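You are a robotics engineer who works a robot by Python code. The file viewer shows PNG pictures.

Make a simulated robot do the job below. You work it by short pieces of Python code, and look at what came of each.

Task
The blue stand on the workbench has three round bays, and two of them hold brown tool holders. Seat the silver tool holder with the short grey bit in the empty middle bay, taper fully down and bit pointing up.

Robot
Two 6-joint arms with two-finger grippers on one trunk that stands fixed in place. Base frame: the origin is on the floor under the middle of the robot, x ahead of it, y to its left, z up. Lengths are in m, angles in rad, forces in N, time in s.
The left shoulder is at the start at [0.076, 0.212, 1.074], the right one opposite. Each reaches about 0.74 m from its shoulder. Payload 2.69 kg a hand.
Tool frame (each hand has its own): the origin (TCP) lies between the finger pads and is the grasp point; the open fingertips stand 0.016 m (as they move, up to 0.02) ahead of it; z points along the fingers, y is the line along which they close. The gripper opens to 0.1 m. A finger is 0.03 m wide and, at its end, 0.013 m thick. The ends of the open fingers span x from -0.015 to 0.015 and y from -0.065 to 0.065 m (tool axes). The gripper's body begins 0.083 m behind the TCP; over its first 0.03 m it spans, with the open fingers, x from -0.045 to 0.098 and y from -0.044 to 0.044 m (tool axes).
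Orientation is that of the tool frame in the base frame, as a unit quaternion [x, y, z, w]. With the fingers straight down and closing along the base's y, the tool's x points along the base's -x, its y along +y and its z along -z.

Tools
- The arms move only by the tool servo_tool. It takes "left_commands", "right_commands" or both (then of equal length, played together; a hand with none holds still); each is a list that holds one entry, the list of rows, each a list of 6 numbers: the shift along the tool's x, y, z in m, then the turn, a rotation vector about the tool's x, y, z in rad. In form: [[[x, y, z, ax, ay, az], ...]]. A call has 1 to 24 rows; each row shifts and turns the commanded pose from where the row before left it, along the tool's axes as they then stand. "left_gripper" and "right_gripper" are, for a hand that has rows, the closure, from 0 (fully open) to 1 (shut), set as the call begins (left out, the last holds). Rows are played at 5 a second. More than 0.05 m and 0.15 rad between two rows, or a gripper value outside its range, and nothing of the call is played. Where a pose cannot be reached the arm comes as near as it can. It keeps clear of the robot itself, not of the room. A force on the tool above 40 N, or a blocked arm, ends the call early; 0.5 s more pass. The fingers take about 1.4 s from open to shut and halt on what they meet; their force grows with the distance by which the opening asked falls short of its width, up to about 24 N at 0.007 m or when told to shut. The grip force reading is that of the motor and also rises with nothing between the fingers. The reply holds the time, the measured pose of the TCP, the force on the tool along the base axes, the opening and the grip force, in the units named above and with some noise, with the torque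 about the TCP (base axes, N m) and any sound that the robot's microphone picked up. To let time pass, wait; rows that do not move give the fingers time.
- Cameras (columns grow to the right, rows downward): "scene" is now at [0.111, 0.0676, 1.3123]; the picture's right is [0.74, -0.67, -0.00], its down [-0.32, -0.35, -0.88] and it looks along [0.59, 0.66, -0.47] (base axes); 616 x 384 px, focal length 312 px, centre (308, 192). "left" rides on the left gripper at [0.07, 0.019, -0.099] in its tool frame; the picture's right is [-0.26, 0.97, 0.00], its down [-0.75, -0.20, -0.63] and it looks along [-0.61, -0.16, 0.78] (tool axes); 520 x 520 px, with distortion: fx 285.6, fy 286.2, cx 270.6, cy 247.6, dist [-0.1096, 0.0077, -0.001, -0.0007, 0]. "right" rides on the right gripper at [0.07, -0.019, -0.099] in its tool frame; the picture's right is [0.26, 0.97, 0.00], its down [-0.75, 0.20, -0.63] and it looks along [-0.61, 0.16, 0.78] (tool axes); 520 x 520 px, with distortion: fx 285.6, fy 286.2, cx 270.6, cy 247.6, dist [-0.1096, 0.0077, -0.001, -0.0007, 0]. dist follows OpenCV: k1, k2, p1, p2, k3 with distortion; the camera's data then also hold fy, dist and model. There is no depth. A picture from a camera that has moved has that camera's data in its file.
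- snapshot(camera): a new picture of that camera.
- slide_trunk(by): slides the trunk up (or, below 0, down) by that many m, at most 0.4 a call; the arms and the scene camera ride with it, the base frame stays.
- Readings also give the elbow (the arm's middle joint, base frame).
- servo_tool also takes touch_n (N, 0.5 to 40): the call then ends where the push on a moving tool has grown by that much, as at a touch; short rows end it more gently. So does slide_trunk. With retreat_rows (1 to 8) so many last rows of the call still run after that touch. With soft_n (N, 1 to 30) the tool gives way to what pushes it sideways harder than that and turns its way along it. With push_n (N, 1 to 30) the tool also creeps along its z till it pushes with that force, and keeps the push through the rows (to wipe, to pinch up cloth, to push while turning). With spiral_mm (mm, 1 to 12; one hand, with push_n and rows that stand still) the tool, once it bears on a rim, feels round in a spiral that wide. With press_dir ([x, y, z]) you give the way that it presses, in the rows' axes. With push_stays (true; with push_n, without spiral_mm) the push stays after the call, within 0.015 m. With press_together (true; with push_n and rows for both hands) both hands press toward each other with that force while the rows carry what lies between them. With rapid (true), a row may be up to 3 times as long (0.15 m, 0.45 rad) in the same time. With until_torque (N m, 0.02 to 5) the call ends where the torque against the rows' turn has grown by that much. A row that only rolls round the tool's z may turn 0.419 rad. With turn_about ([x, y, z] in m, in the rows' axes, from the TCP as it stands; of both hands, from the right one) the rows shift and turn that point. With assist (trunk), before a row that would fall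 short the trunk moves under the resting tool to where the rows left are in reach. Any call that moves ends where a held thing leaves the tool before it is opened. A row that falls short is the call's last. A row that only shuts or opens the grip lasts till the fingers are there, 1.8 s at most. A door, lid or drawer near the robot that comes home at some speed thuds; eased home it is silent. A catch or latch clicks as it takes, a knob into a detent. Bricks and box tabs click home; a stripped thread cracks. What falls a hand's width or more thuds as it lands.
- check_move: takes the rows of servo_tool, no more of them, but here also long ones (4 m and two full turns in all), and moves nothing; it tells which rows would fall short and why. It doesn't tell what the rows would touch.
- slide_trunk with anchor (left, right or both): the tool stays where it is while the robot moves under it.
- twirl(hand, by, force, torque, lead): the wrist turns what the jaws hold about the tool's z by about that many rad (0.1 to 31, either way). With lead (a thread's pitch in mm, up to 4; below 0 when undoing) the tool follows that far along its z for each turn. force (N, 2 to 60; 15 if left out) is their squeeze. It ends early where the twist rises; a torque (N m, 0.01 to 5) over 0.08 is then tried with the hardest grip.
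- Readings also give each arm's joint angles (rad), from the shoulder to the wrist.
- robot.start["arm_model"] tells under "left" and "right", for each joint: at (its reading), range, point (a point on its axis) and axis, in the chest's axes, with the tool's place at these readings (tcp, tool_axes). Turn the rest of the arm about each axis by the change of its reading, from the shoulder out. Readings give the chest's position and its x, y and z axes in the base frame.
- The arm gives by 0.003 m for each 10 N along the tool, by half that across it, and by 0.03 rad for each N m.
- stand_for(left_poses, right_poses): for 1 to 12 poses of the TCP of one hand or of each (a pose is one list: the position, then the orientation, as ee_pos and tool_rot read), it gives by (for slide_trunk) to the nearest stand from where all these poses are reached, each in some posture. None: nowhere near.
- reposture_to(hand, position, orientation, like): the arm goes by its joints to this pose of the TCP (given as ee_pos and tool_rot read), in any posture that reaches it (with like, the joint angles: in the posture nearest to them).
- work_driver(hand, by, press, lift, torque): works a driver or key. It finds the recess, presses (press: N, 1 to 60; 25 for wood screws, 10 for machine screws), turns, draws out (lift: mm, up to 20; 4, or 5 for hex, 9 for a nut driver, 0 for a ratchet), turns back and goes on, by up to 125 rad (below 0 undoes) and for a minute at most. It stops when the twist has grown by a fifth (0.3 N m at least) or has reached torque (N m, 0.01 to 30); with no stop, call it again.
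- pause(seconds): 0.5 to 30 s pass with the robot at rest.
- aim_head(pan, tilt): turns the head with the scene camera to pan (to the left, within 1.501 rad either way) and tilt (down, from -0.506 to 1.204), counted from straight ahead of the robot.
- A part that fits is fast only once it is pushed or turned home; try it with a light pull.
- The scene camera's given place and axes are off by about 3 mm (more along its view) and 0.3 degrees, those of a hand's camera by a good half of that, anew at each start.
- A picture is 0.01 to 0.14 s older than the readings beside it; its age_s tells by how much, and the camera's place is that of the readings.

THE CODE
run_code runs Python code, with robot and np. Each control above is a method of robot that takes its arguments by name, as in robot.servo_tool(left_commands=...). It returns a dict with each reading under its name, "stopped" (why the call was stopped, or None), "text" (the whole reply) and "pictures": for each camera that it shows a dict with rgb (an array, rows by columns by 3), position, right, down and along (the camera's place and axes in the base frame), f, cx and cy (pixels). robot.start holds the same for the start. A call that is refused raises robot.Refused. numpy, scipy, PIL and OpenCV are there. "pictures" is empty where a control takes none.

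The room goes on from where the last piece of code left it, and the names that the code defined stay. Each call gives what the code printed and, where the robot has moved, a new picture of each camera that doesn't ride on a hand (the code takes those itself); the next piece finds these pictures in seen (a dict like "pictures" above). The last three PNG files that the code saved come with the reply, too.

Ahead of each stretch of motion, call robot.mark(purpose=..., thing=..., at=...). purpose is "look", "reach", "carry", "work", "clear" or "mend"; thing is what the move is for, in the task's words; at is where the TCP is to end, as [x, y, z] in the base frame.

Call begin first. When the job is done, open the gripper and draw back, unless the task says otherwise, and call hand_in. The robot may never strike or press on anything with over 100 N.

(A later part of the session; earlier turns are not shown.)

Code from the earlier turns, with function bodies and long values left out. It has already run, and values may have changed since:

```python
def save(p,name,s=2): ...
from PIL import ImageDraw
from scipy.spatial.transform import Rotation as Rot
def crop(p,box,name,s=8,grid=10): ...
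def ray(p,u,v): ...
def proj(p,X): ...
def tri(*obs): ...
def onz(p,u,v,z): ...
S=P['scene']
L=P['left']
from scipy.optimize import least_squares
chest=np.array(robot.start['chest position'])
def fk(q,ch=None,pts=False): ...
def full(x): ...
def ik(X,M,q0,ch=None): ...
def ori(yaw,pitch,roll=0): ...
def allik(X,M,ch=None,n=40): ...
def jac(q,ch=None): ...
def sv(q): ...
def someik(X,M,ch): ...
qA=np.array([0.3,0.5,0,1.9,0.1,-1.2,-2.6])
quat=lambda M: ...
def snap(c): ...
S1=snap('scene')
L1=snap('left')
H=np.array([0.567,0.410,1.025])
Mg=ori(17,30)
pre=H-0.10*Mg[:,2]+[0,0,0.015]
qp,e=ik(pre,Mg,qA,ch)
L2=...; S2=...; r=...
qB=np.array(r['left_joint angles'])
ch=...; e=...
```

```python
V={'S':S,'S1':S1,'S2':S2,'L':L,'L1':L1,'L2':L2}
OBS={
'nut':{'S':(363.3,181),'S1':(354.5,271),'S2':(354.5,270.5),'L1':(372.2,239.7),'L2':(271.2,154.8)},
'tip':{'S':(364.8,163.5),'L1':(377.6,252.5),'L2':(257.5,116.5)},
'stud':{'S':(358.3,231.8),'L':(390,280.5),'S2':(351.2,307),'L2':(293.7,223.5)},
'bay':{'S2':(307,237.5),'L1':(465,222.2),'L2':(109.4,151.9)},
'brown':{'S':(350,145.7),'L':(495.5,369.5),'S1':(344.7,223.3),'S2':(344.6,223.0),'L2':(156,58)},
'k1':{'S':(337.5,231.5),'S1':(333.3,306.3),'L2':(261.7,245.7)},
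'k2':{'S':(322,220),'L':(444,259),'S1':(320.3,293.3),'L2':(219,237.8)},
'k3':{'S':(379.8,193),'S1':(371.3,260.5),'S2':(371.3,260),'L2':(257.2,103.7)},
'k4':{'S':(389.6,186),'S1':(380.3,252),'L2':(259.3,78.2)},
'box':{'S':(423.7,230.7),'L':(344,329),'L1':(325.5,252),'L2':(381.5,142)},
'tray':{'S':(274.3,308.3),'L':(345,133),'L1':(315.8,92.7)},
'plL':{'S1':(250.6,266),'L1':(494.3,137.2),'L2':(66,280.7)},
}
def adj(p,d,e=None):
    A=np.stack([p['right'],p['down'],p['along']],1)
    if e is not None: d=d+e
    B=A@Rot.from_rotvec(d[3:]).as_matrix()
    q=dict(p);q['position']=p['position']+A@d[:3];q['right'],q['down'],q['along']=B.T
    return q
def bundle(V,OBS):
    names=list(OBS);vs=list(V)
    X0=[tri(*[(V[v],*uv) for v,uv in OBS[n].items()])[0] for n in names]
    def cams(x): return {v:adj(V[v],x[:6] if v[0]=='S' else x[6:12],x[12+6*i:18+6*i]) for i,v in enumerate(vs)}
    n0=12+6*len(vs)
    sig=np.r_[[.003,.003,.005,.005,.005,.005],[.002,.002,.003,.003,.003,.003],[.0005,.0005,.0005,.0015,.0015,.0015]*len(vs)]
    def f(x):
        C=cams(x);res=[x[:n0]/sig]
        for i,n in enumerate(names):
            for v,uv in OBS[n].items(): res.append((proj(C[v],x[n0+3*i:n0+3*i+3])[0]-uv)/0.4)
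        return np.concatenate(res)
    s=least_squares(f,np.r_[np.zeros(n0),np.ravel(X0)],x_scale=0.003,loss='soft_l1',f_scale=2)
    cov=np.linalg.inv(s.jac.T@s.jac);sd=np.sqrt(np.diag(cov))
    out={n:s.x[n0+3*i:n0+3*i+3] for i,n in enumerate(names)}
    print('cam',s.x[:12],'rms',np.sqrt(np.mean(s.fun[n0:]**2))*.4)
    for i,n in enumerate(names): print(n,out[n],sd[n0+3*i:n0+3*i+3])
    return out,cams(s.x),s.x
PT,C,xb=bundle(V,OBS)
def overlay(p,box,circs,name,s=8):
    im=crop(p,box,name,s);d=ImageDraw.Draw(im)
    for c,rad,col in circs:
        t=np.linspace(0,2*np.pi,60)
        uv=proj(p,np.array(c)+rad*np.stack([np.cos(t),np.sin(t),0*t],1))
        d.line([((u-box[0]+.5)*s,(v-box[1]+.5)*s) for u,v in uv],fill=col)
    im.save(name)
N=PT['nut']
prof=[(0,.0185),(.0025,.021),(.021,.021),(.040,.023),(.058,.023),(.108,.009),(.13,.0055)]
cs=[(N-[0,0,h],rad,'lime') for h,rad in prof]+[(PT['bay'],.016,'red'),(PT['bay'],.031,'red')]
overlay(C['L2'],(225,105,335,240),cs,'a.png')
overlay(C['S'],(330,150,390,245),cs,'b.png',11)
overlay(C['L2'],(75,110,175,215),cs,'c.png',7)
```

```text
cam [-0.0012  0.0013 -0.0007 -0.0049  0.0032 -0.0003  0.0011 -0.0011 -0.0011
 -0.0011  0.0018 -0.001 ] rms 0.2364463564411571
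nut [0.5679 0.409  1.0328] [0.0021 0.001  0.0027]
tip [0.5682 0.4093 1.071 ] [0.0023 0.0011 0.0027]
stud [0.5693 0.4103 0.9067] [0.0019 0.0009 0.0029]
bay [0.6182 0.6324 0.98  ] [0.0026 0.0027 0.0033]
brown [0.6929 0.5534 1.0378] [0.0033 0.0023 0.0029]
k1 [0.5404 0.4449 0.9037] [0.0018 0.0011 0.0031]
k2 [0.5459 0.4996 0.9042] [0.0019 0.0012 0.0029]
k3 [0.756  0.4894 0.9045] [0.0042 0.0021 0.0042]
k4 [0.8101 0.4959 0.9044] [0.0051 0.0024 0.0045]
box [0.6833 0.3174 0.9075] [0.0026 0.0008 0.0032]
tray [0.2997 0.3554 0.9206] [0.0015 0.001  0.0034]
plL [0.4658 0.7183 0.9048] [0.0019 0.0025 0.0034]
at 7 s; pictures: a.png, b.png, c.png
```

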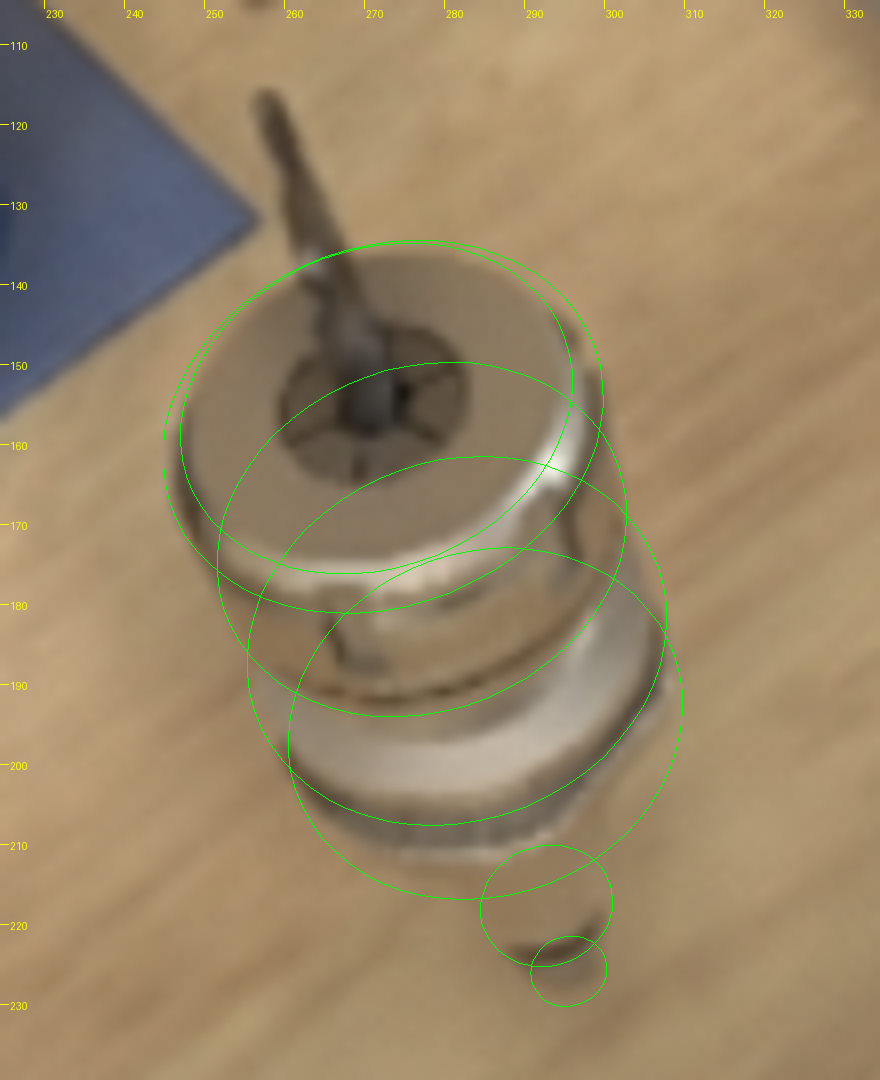

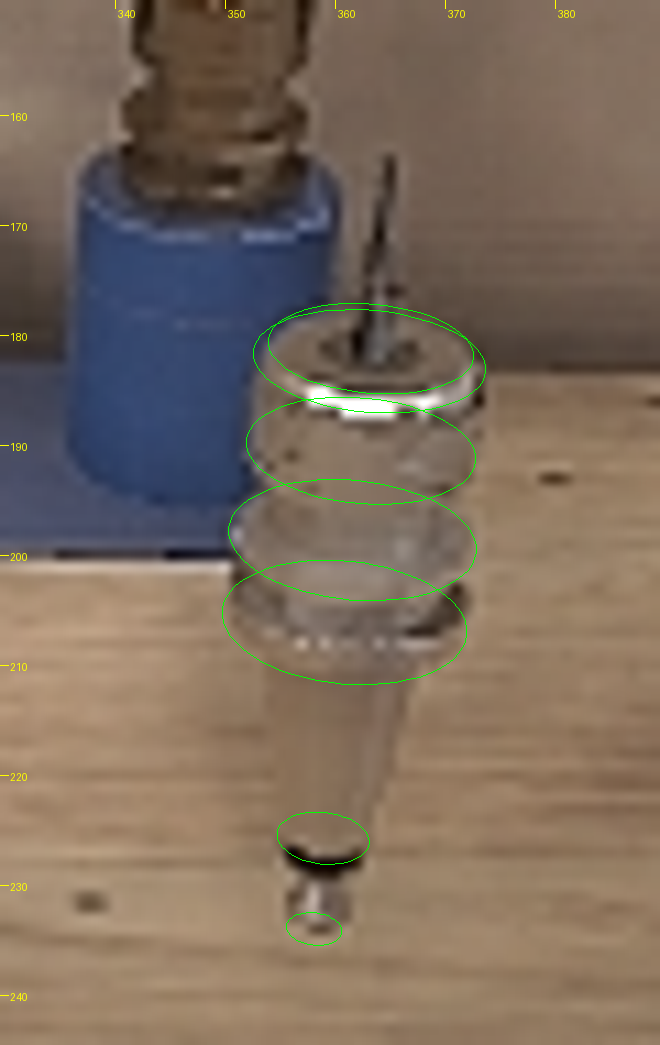

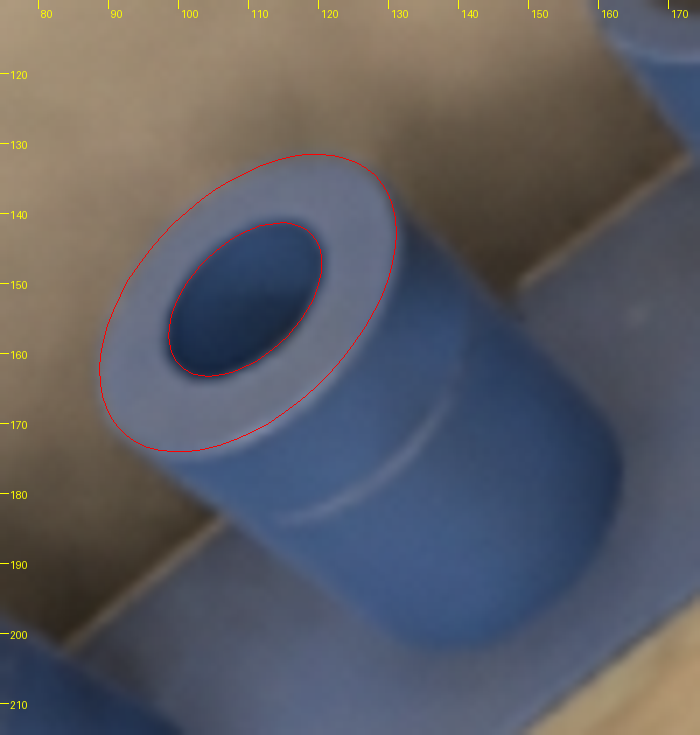

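```python
H=np.array([0.568,0.4092,1.022])
robot.mark(purpose="reach",thing="silver tool holder",at=H.tolist())
r=robot.slide_trunk(by=-0.06)
def show(r):
    print({k:r[k] for k in r if k.startswith('left') or k in('stopped','clock','chest position')})
    print([l for l in r['text'].split('\n') if not l.startswith(('left','right','chest','head','trunk t','clock'))])
show(r)
L3=snap('left');S3=snap('scene')
L3a=adj(L3,xb[6:12]);S3a=adj(S3,xb[:6])
prof=[(0,.0175),(.0025,.020),(.020,.020),(.036,.022),(.052,.022),(.108,.008),(.128,.0055)]
cs=[(N-[0,0,h],rad,'lime') for h,rad in prof]+[(PT['bay'],.016,'red'),(PT['bay'],.031,'red')]
overlay(L3a,(0,0,520,520),cs,'a.png',2)
u,v=proj(L3a,N)[0].astype(int);print(proj(L3a,[N,PT['tip'],PT['bay'],PT['brown']]))
overlay(L3a,(u-55,max(0,v-60),u+65,v+110),cs,'b.png',6)
```

```text
{'stopped': None, 'clock': 8.7, 'left_ee_pos': [0.4843, 0.3854, 1.0309], 'left_tool_rot': [0.857, 0.127, 0.494, -0.073], 'left_force': [0.4, 0.6, -0.6], 'left_ft_torque': [-0.02, 0.03, 0.03], 'left_finger_gap': 0.1, 'left_gripper_force': 0.0, 'left_joint angles': [0.061, 1.051, 0.0, 2.096, -2.749, 1.121, 0.846], 'left_elbow': [0.1128, 0.4617, 1.11], 'chest position': [-0.0001, 0.0006, 1.2513]}
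[]
[[246.4198  89.7562]
 [221.494   23.1636]
 [ 71.1318 119.1446]
 [121.1627   4.6245]]
at 9 s; pictures: scene, a.png, b.png
```

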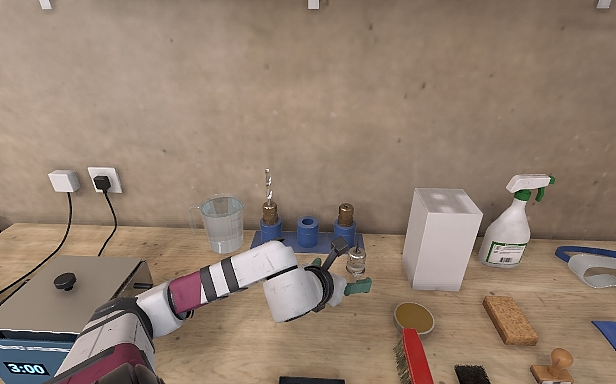

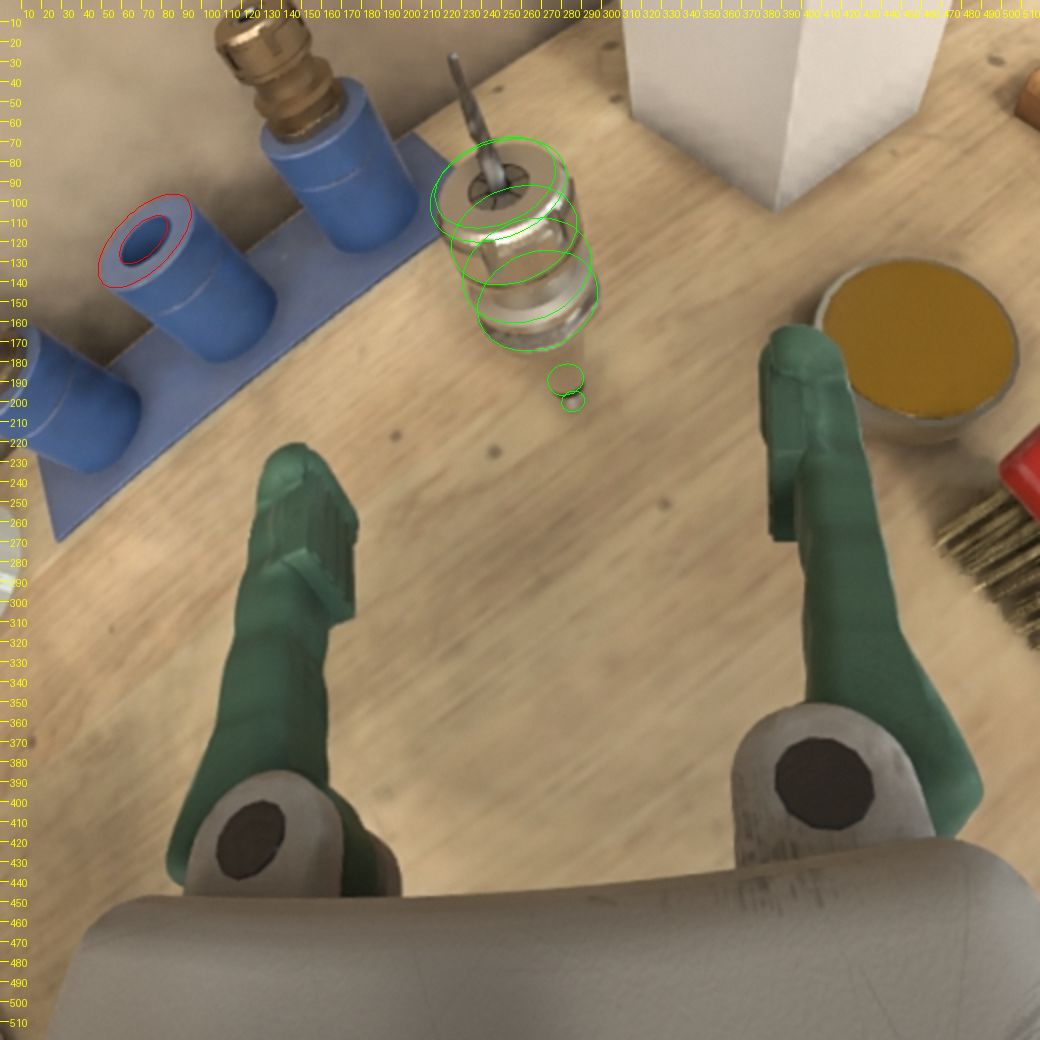

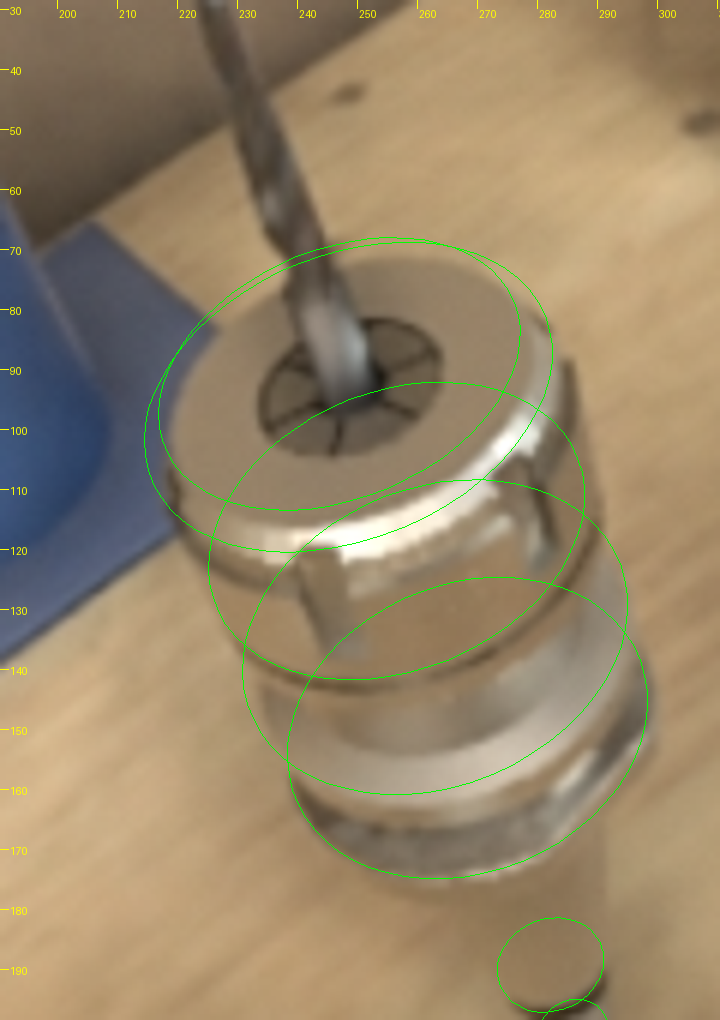

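```python
def msnap(c,n=8):
    rs=[robot.snapshot(camera=c) for _ in range(n)]
    ps=[x['pictures'][c] for x in rs];p=dict(ps[-1])
    p['position']=np.mean([x['position'] for x in ps],0)
    A=Rot.from_matrix([np.stack([x['right'],x['down'],x['along']],1) for x in ps]).mean().as_matrix()
    p['right'],p['down'],p['along']=A.T
    p['rgb']=np.mean([x['rgb'] for x in ps],0).round().astype(np.uint8)
    print(c,'pos',p['position'],'sd',np.std([x['position'] for x in ps],0),[k for k in rs[-1]][:8])
    return p
print(L3['position'],S3['position'])
L3m=msnap('left');S3m=msnap('scene',3)
Mr=Rot.from_quat(r['left_tool_rot']).as_matrix()
print(Mr.T@(L3m['position']-r['left_ee_pos']), L2['position'])
crop(L3m,(200,15,310,125),'a.png',8)
crop(L3m,(170,190,270,250),'b.png',8)
crop(L3m,(35,85,115,155),'c.png',10)
```

```text
[0.4401 0.351  1.1403] [0.1108 0.0678 1.4917]
left pos [0.4401 0.351  1.1403] sd [0. 0. 0.] ['stopped', 'text', 'taken', 'pictures']
scene pos [0.1108 0.0678 1.4917] sd [0. 0. 0.] ['stopped', 'text', 'taken', 'pictures']
[ 0.0685  0.0202 -0.1001] [0.4395 0.3518 1.2001]
at 9 s; pictures: a.png, b.png, c.png
```

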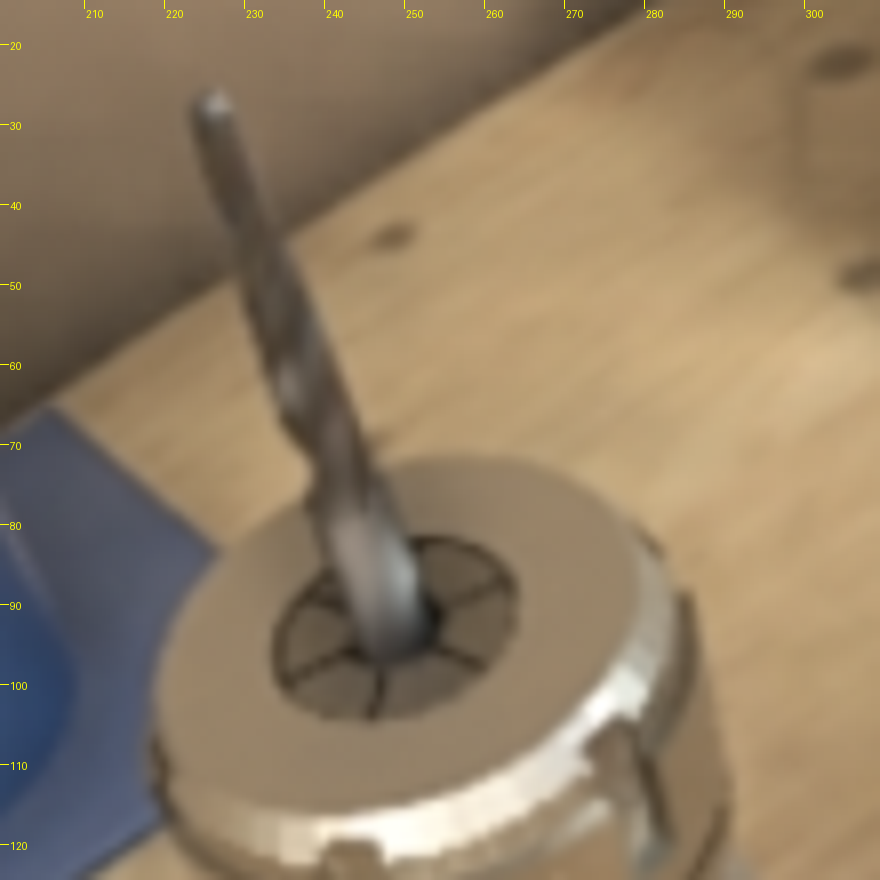

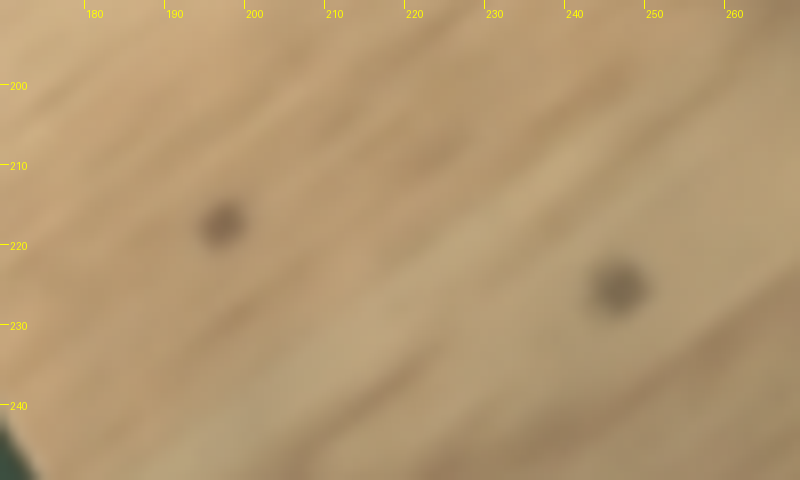

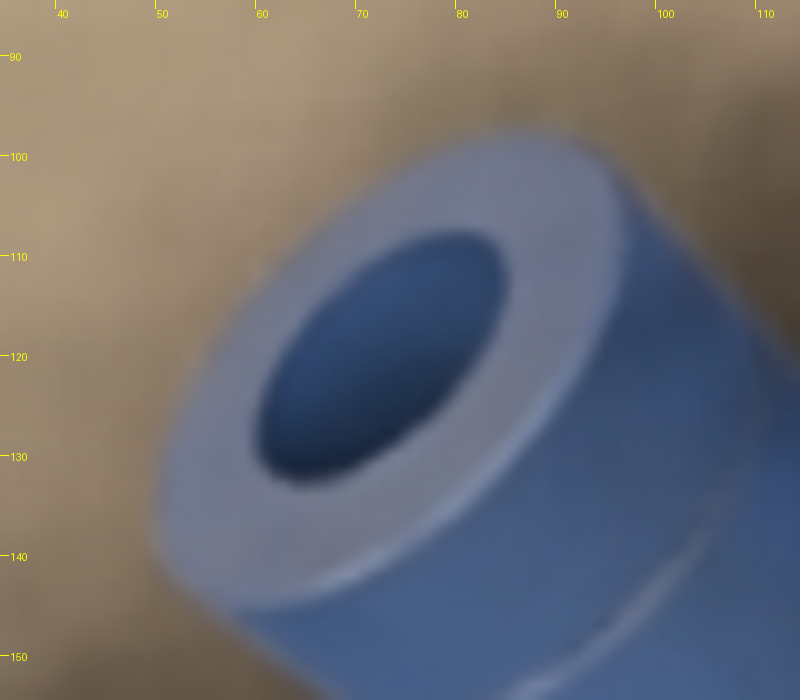

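```python
V['L3']=L3m
for k,uv in {'nut':(248.8,92.6),'tip':(226.5,27),'bay':(72.8,120.2),'k1':(246.8,225.6),'k2':(197.2,217.5),'k3':(248.6,44),'box':(387.5,106),'plL':(28.5,271)}.items(): OBS[k]['L3']=uv
PT,C,xb=bundle(V,OBS)
N=PT['nut']
Rc0=Rot.from_quat(robot.start['left_tool_rot']).as_matrix().T@np.stack([L['right'],L['down'],L['along']],1)
Rc3=Mr.T@np.stack([L3['right'],L3['down'],L3['along']],1)
Rc=Rot.from_matrix([Rc0,Rc3]).mean().as_matrix();tc=np.array([0.07,0.019,-0.0993])
def tcp_from(p):
    M=Rot.from_matrix(np.stack([p['right'],p['down'],p['along']],1)@Rc.T).as_matrix()
    return p['position']-M@tc,M
for p in (L,L1,L2,L3): print(tcp_from(p)[0])
print(Rot.from_matrix(Mg.T@tcp_from(L3)[1]).as_rotvec())
def rows_for(X,M,poses):
    rows=[]
    for Y,Nn in poses:
        rows.append(np.r_[M.T@(Y-X),Rot.from_matrix(M.T@Nn).as_rotvec()].tolist());X,M=Y,Nn
    return rows
def line(X,M,Y,Nn,n):
    w=Rot.from_matrix(M.T@Nn).as_rotvec();out=[]
    for i in range(1,n+1):
        s=i/n;s=s*s*(3-2*s);out.append((X+(Y-X)*s,M@Rot.from_rotvec(w*s).as_matrix()))
    return out
H=N-[0,0,0.0105];print('H',H)
assert np.linalg.norm(H-[0.568,0.409,1.022])<0.005
X,M=tcp_from(L3)
robot.mark(purpose="reach",thing="silver tool holder",at=H.tolist())
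r=robot.servo_tool(left_commands=[rows_for(X,M,line(X,M,H,Mg,8))],left_gripper=0.3)
show(r)
L4=msnap('left',3);L4a=adj(L4,xb[6:12]);print(tcp_from(L4)[0],Rot.from_matrix(Mg.T@tcp_from(L4)[1]).as_rotvec())
prof=[(0,.0175),(.0025,.020),(.020,.020),(.034,.0215),(.051,.0215),(.108,.008),(.128,.0055)]
cs=[(N-[0,0,h],rad,'lime') for h,rad in prof]+[(PT['bay'],.016,'red'),(PT['bay'],.031,'red')]
overlay(L4a,(0,0,520,520),cs,'a.png',2);print(proj(L4a,[N,PT['tip'],PT['bay']]))
```

```text
cam [-0.001   0.0037 -0.002  -0.0022  0.0027 -0.0006  0.0001 -0.0014 -0.0017
 -0.001   0.0031 -0.0013] rms 2.203913455001956
nut [0.5692 0.4099 1.0309] [0.0019 0.0009 0.0026]
tip [0.5705 0.4101 1.0688] [0.0018 0.0009 0.0024]
stud [0.5695 0.4103 0.9059] [0.0019 0.0009 0.0029]
bay [0.6192 0.6342 0.9783] [0.0023 0.0022 0.0029]
brown [0.6932 0.5537 1.0376] [0.0033 0.0022 0.0029]
k1 [0.5407 0.4451 0.903 ] [0.0018 0.001  0.0031]
k2 [0.5462 0.5    0.9035] [0.0018 0.0012 0.0029]
k3 [0.736  0.4764 0.9244] [0.0081 0.0045 0.0079]
k4 [0.8088 0.4951 0.9056] [0.005  0.0023 0.0044]
box [0.6847 0.3176 0.9055] [0.0024 0.0008 0.003 ]
tray [0.2995 0.3553 0.9189] [0.0015 0.001  0.0034]
plL [0.4654 0.7193 0.9036] [0.0018 0.0024 0.0031]
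[0.2573 0.279  1.1392]
[0.2565 0.2804 1.3777]
[0.4827 0.3845 1.0897]
[0.4833 0.3839 1.03  ]
[-0.0023 -0.0013  0.0006]
H [0.5692 0.4099 1.0204]
{'stopped': None, 'clock': 10.8, 'left_ee_pos': [0.5702, 0.4127, 1.0211], 'left_tool_rot': [0.856, 0.128, 0.494, -0.075], 'left_force': [-0.3, -0.8, -0.5], 'left_ft_torque': [-0.01, -0.01, -0.02], 'left_finger_gap': 0.07, 'left_gripper_force': 0.0, 'left_joint angles': [0.295, 0.874, 0.0, 1.667, -2.723, 0.974, 0.538], 'left_elbow': [0.1723, 0.4288, 1.0856], "left joints allow a turn about the tool's z of": [3.491, -2.443], 'chest position': [0.0001, 0.0005, 1.2513]}
[]
left pos [0.5258 0.3782 1.1318] sd [0. 0. 0.] ['stopped', 'text', 'taken', 'pictures']
[0.5689 0.4115 1.0215] [ 0.0025 -0.0001 -0.0001]
[[267.1453 227.0651]
 [236.6348 170.3205]
 [ 50.7298 185.468 ]]
at 11 s; pictures: scene, a.png
```

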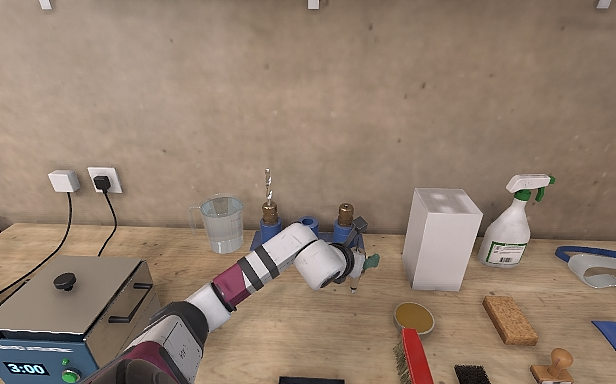

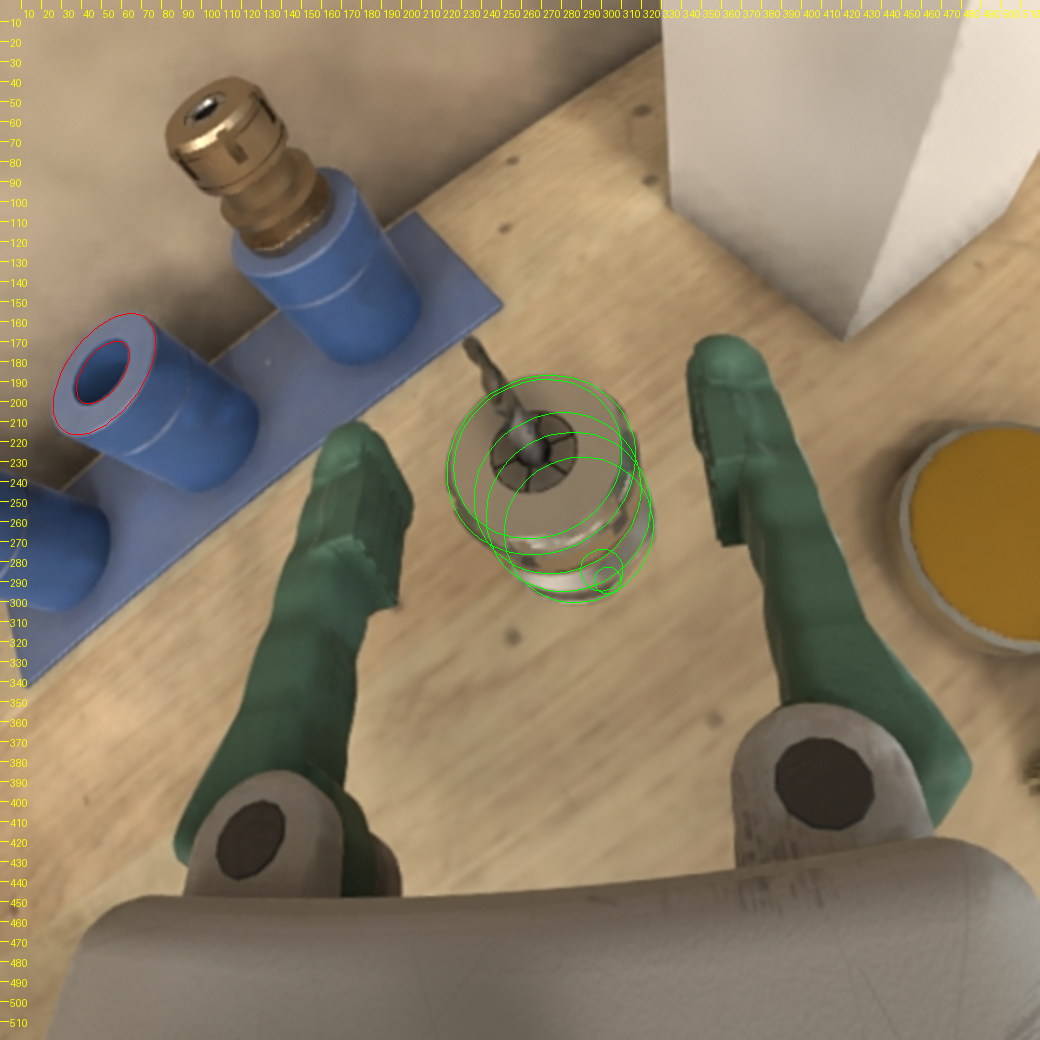

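```python
r=robot.servo_tool(left_commands=[[[0,0.0013,0,0,0,0]]+[[0]*6]*4],left_gripper=1.0)
show(r)
L5=msnap('left',3);L5a=adj(L5,xb[6:12]);print(tcp_from(L5)[0],Rot.from_matrix(Mg.T@tcp_from(L5)[1]).as_rotvec())
overlay(L5a,(130,130,430,380),cs,'a.png',4)
crop(L4,(15,30,165,230),'b.png',5)
```

```text
{'stopped': None, 'clock': 12.1, 'left_ee_pos': [0.5711, 0.4099, 1.0205], 'left_tool_rot': [0.857, 0.128, 0.494, -0.076], 'left_force': [0.6, 0.4, 0.9], 'left_mean force': [-0.08, -0.06, 0.15], 'left_ft_torque': [0.0, 0.05, -0.01], 'left_finger_gap': 0.0399, 'left_gripper_force': 23.0, 'left_joint angles': [0.295, 0.869, 0.0, 1.669, -2.728, 0.977, 0.536], 'left_elbow': [0.174, 0.4255, 1.0826], "left joints allow a turn about the tool's z of": [3.491, -2.443], 'chest position': [0.0001, 0.0005, 1.2513]}
[]
left pos [0.527  0.3784 1.1298] sd [0. 0. 0.] ['stopped', 'text', 'taken', 'pictures']
[0.5704 0.4119 1.0197] [0.0017 0.0025 0.0021]
at 12 s; pictures: scene, a.png, b.png
```

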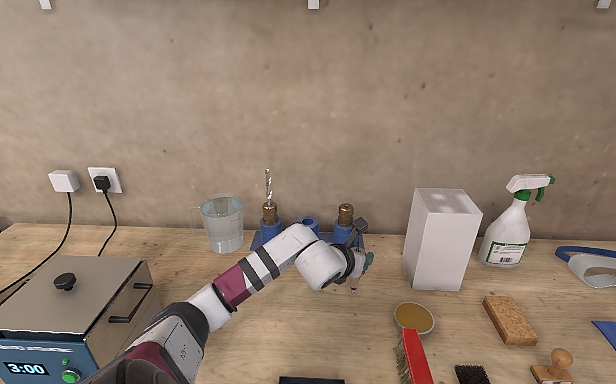

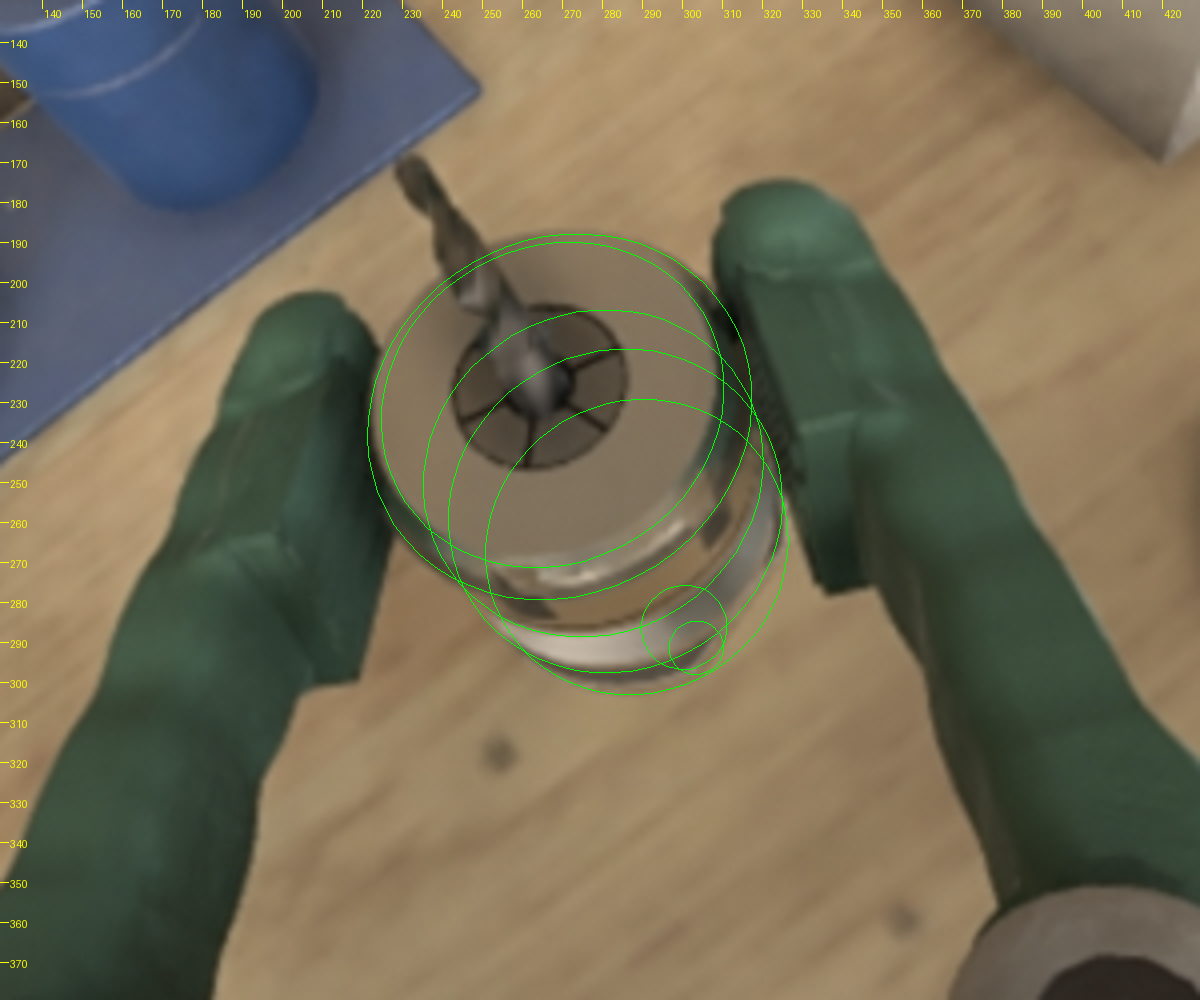

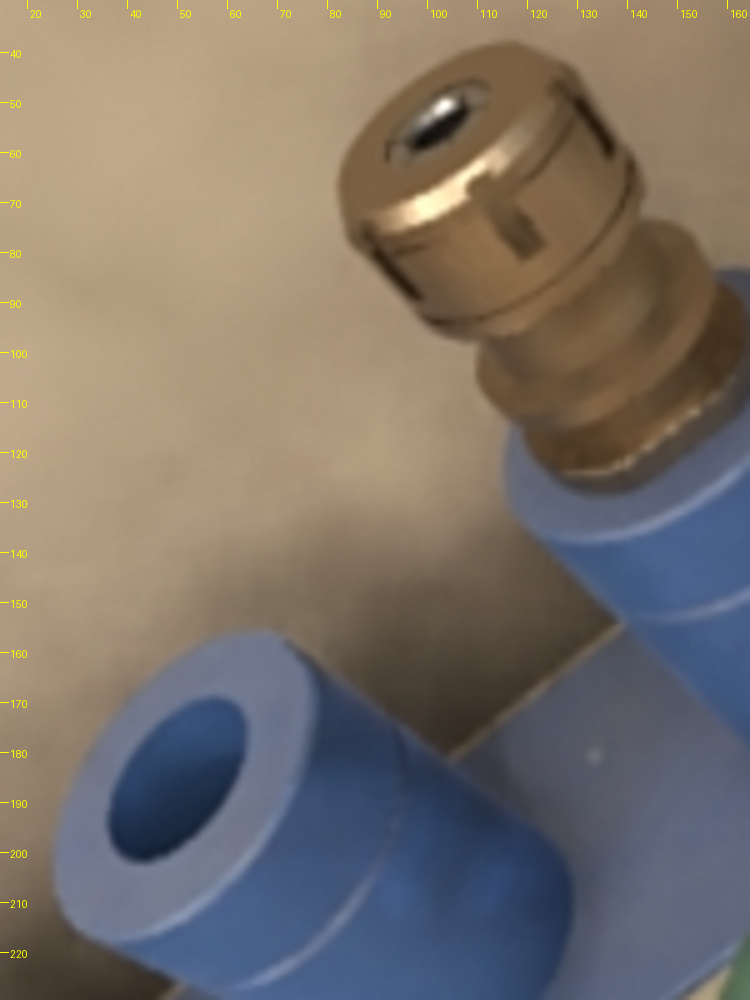

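```python
V['L4']=L4
del OBS['k3']['L3'];OBS['k4']['L3']=(248.6,44)
for k,uv in {'nut':(267,225.3),'bay':(50.2,185.4),'brown':(102,54.2),'k1':(255.7,318),'k3':(252,114),'k4':(255.7,80),'box':(422.3,170.3)}.items(): OBS[k]['L4']=uv
PT,C,xb=bundle(V,OBS)
X,M=tcp_from(L5);L5a=adj(L5,xb[6:12])
Nh=onz(L5a,264.4,225.8,PT['nut'][2]);nut_t=M.T@(Nh-X);print('nut now',Nh,nut_t)
B=PT['bay'];Mb=ori(40,30)
off=Mb@nut_t
A=np.array([B[0]-off[0],B[1]-off[1],B[2]+0.117+0.017]);print('A',A)
n=18;poses=[]
c0,c1,c2,c3=X,X+[0,0,0.11],X+[0.01,0.07,0.105],A
w=Rot.from_matrix(M.T@Mb).as_rotvec()
ch=np.array(r['chest position']);q=np.array(r['left_joint angles'])
for i in range(1,n+1):
    s=i/n;s=s*s*(3-2*s)
    Y=(1-s)**3*c0+3*s*(1-s)**2*c1+3*s*s*(1-s)*c2+s**3*c3
    f=(Y[1]-X[1])/(A[1]-X[1]);Nn=M@Rot.from_rotvec(w*f).as_matrix();poses.append((Y,Nn))
    q,e=ik(Y,Nn,q,ch);print(Y,q.round(2),round(e,4),round(sv(q),3))
rows=rows_for(X,M,poses)
print(robot.check_move(left_commands=[rows])['text'])
```

```text
cam [-0.0004  0.003  -0.0022 -0.0033  0.0022  0.      0.0004 -0.0011 -0.0016
 -0.0002  0.0025 -0.0015] rms 0.24639948106836287
nut [0.57   0.41   1.0302] [0.0016 0.0007 0.0023]
tip [0.5704 0.4098 1.0688] [0.0017 0.0008 0.0023]
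stud [0.5699 0.4105 0.905 ] [0.0018 0.0008 0.0027]
bay [0.6186 0.6332 0.9792] [0.0018 0.0017 0.0026]
brown [0.695  0.555  1.0361] [0.0024 0.0017 0.0025]
k1 [0.5412 0.4456 0.9019] [0.0015 0.0008 0.0026]
k2 [0.5466 0.5004 0.9026] [0.0017 0.0011 0.0028]
k3 [0.7573 0.4902 0.9031] [0.0036 0.0018 0.0039]
k4 [0.8103 0.4958 0.9042] [0.004  0.0018 0.0036]
box [0.6849 0.3173 0.9054] [0.002  0.0007 0.0027]
tray [0.2996 0.3555 0.9184] [0.0015 0.0009 0.0032]
plL [0.4654 0.719  0.9038] [0.0017 0.0022 0.003 ]
nut now [0.5705 0.4108 1.0302] [ 0.009   0.001  -0.0054]
A [0.6181 0.6341 1.1132]
[0.5704 0.4119 1.0226] [ 0.3   0.88  0.    1.67 -2.72  0.98  0.54] 0.0 -0.074
[0.5704 0.4121 1.0306] [ 0.31  0.89  0.    1.68 -2.71  1.    0.54] 0.0 -0.075
[0.5705 0.413  1.0423] [ 0.32  0.92  0.    1.7  -2.69  1.03  0.55] 0.0 -0.076
[0.5709 0.4152 1.0561] [ 0.34  0.95  0.    1.71 -2.66  1.05  0.56] 0.0 -0.076
[0.5716 0.4194 1.0704] [ 0.37  0.98  0.    1.71 -2.64  1.08  0.57] 0.0 -0.077
[0.5727 0.4262 1.084 ] [ 0.39  1.01  0.    1.7  -2.61  1.1   0.58] 0.0 -0.077
[0.5744 0.436  1.0958] [ 0.41  1.04  0.    1.68 -2.58  1.11  0.58] 0.0 -0.077
[0.5769 0.4493 1.1052] [ 0.43  1.07  0.    1.64 -2.57  1.11  0.57] 0.0 -0.077
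[0.5801 0.4659 1.112 ] [ 0.46  1.09  0.    1.58 -2.55  1.1   0.56] 0.0 -0.076
[0.5841 0.4857 1.1163] [ 0.48  1.1   0.    1.52 -2.55  1.08  0.54] 0.0 -0.076
[0.5888 0.508  1.1185] [ 0.51  1.11  0.    1.43 -2.55  1.05  0.52] 0.0 -0.074
[0.594  0.5321 1.1189] [ 0.54  1.1   0.    1.33 -2.56  1.02  0.49] 0.0 -0.072
[0.5996 0.5566 1.1183] [ 0.58  1.1   0.    1.21 -2.57  0.98  0.45] 0.0 -0.069
[0.6051 0.5804 1.117 ] [ 0.64  1.08  0.    1.08 -2.58  0.93  0.4 ] 0.0 -0.065
[0.6101 0.6016 1.1156] [ 0.7   1.07  0.    0.94 -2.6   0.88  0.35] 0.0 -0.06
[0.6143 0.6187 1.1144] [ 0.76  1.06  0.    0.81 -2.61  0.82  0.3 ] 0.0 -0.054
[0.6171 0.63   1.1135] [ 0.81  1.05  0.    0.71 -2.62  0.78  0.26] 0.0 -0.048
[0.6181 0.6341 1.1132] [ 0.83  1.04  0.    0.67 -2.62  0.76  0.25] 0.0 -0.046
every row is in reach
at 12 s; pictures: scene
```

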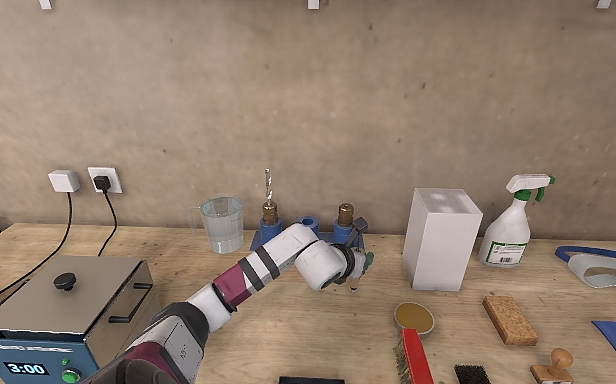

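```python
robot.mark(purpose="carry",thing="silver tool holder to the empty middle bay",at=[A[0],A[1],1.022])
r=robot.servo_tool(left_commands=[rows])
show(r)
L6=msnap('left',3);L6a=adj(L6,xb[6:12]);S6=msnap('scene',3);S6a=adj(S6,xb[:6])
X6,M6=tcp_from(L6);print(X6,Rot.from_matrix(Mb.T@M6).as_rotvec())
Nn=X6+M6@nut_t;print('nut',Nn)
cs=[(Nn-[0,0,h],rad,'lime') for h,rad in prof]+[(B,.016,'red'),(B,.031,'red')]
save(L6,'a.png',2)
overlay(L6a,(190,150,380,360),cs,'b.png',5)
overlay(S6a,(255,140,365,260),cs,'c.png',8)
```

```text
{'stopped': None, 'clock': 16.6, 'left_ee_pos': [0.6178, 0.6319, 1.1142], 'left_tool_rot': [0.814, 0.296, 0.47, -0.17], 'left_force': [0.8, 0.0, -5.7], 'left_ft_torque': [0.0, 0.0, 0.01], 'left_finger_gap': 0.0398, 'left_gripper_force': 22.5, 'left_joint angles': [0.808, 1.045, 0.0, 0.702, -2.627, 0.775, 0.267], 'left_elbow': [0.2568, 0.4338, 1.1945], "left joints allow a turn about the tool's z of": [3.142, -2.618], 'chest position': [0.0009, 0.0013, 1.2529]}
[]
left pos [0.5904 0.585  1.2239] sd [0. 0. 0.] ['stopped', 'text', 'taken', 'pictures']
scene pos [0.1126 0.0692 1.4915] sd [0. 0. 0.] ['stopped', 'text', 'taken', 'pictures']
[0.6174 0.6321 1.1136] [-0.0011 -0.0004 -0.0019]
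nut [0.6179 0.6313 1.1241]
at 17 s; pictures: scene, a.png, b.png, c.png
```

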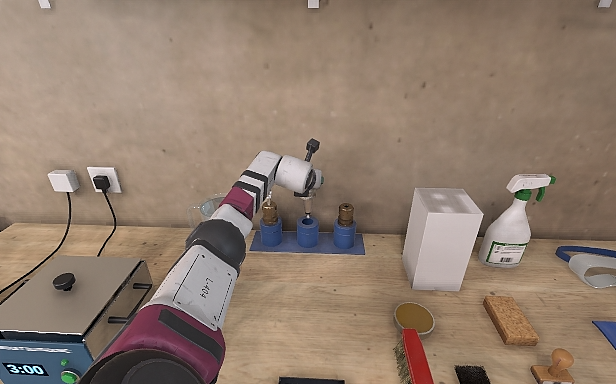

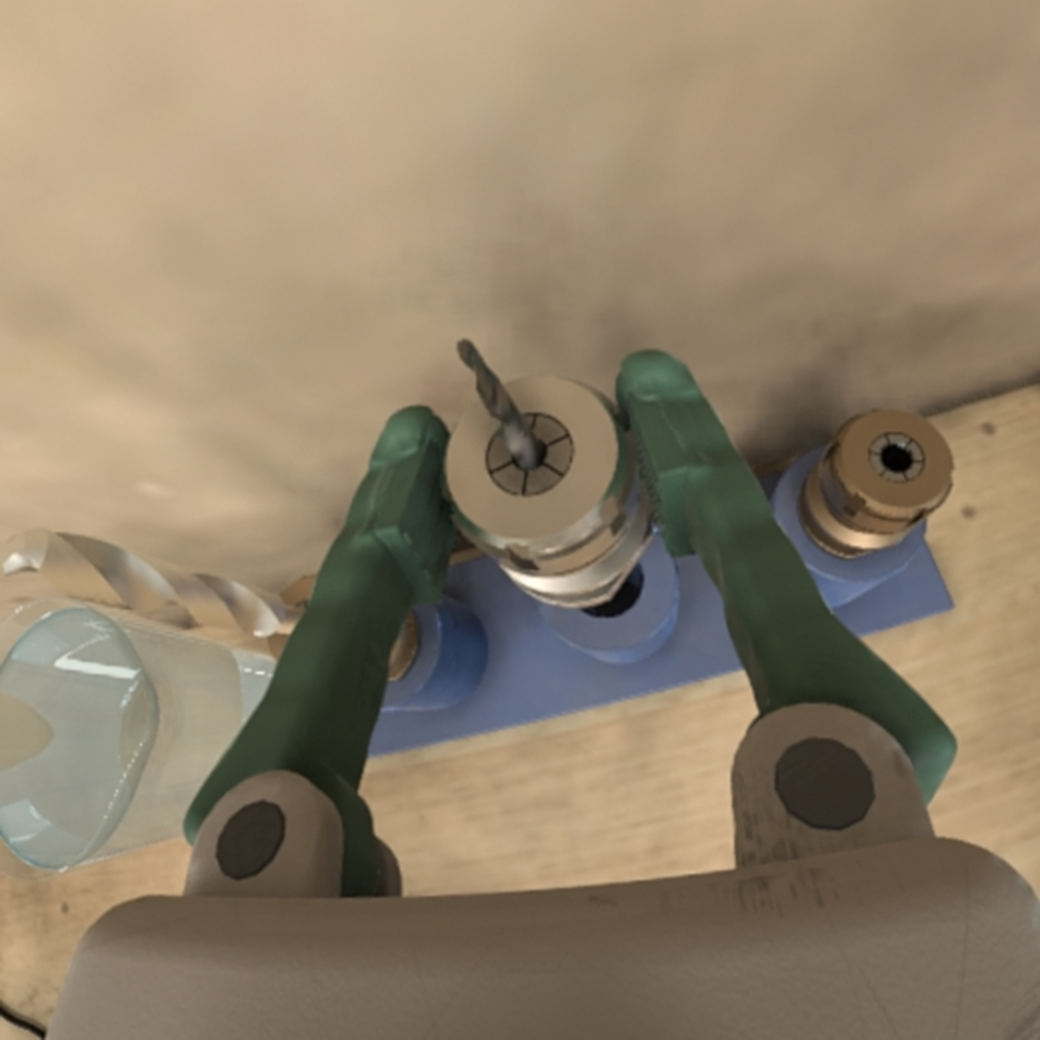

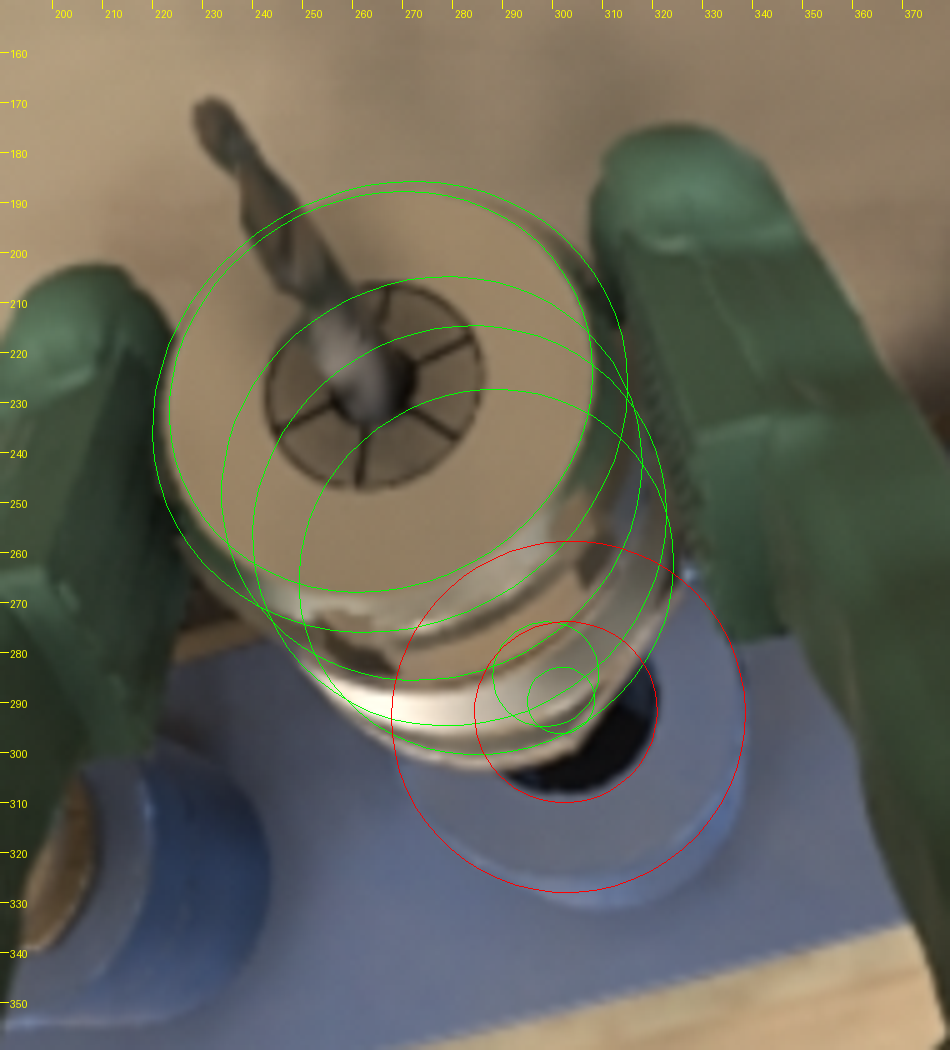

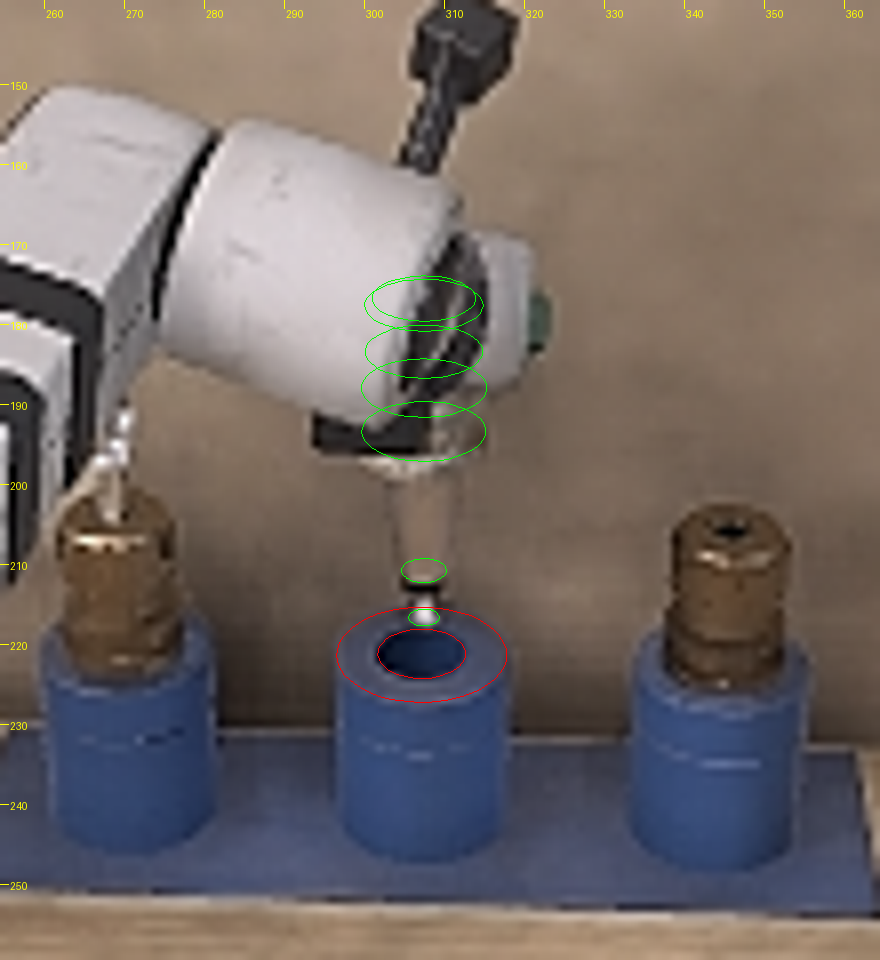

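```python
print('bay from L6',onz(L6a,302.2,290.2,B[2]), 'brown',onz(L6a,448,228.6,PT['brown'][2]))
r=robot.slide_trunk(by=-0.055,touch_n=4)
show(r)
L7=msnap('left',3);L7a=adj(L7,xb[6:12]);S7=msnap('scene',3);S7a=adj(S7,xb[:6])
X7,M7=tcp_from(L7);print(X7,Rot.from_matrix(Mb.T@M7).as_rotvec())
Nn=X7+M7@nut_t;print('nut',Nn)
cs=[(Nn-[0,0,h],rad,'lime') for h,rad in prof]+[(B,.016,'red'),(B,.031,'red')]
save(L7,'a.png',2)
overlay(L7a,(190,150,380,360),cs,'b.png',5)
crop(S7,(255,130,365,250),'c.png',8)
```

```text
bay from L6 [0.6196 0.634  0.9792] brown [0.6971 0.5569 1.0361]
{'stopped': None, 'clock': 20.7, 'left_ee_pos': [0.6171, 0.6321, 1.0591], 'left_tool_rot': [0.814, 0.297, 0.469, -0.17], 'left_force': [0.8, 0.9, -5.0], 'left_ft_torque': [-0.04, 0.0, -0.04], 'left_finger_gap': 0.0398, 'left_gripper_force': 23.4, 'left_joint angles': [0.81, 1.045, 0.0, 0.698, -2.625, 0.775, 0.265], 'left_elbow': [0.2565, 0.4349, 1.1386], 'chest position': [-0.0002, 0.002, 1.1991]}
[]
left pos [0.591  0.5852 1.1701] sd [0. 0. 0.] ['stopped', 'text', 'taken', 'pictures']
scene pos [0.1126 0.0691 1.4381] sd [0. 0. 0.] ['stopped', 'text', 'taken', 'pictures']
[0.6176 0.6324 1.0597] [-0.     -0.0023  0.001 ]
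nut [0.6182 0.6316 1.0702]
at 21 s; pictures: scene, a.png, b.png, c.png
```

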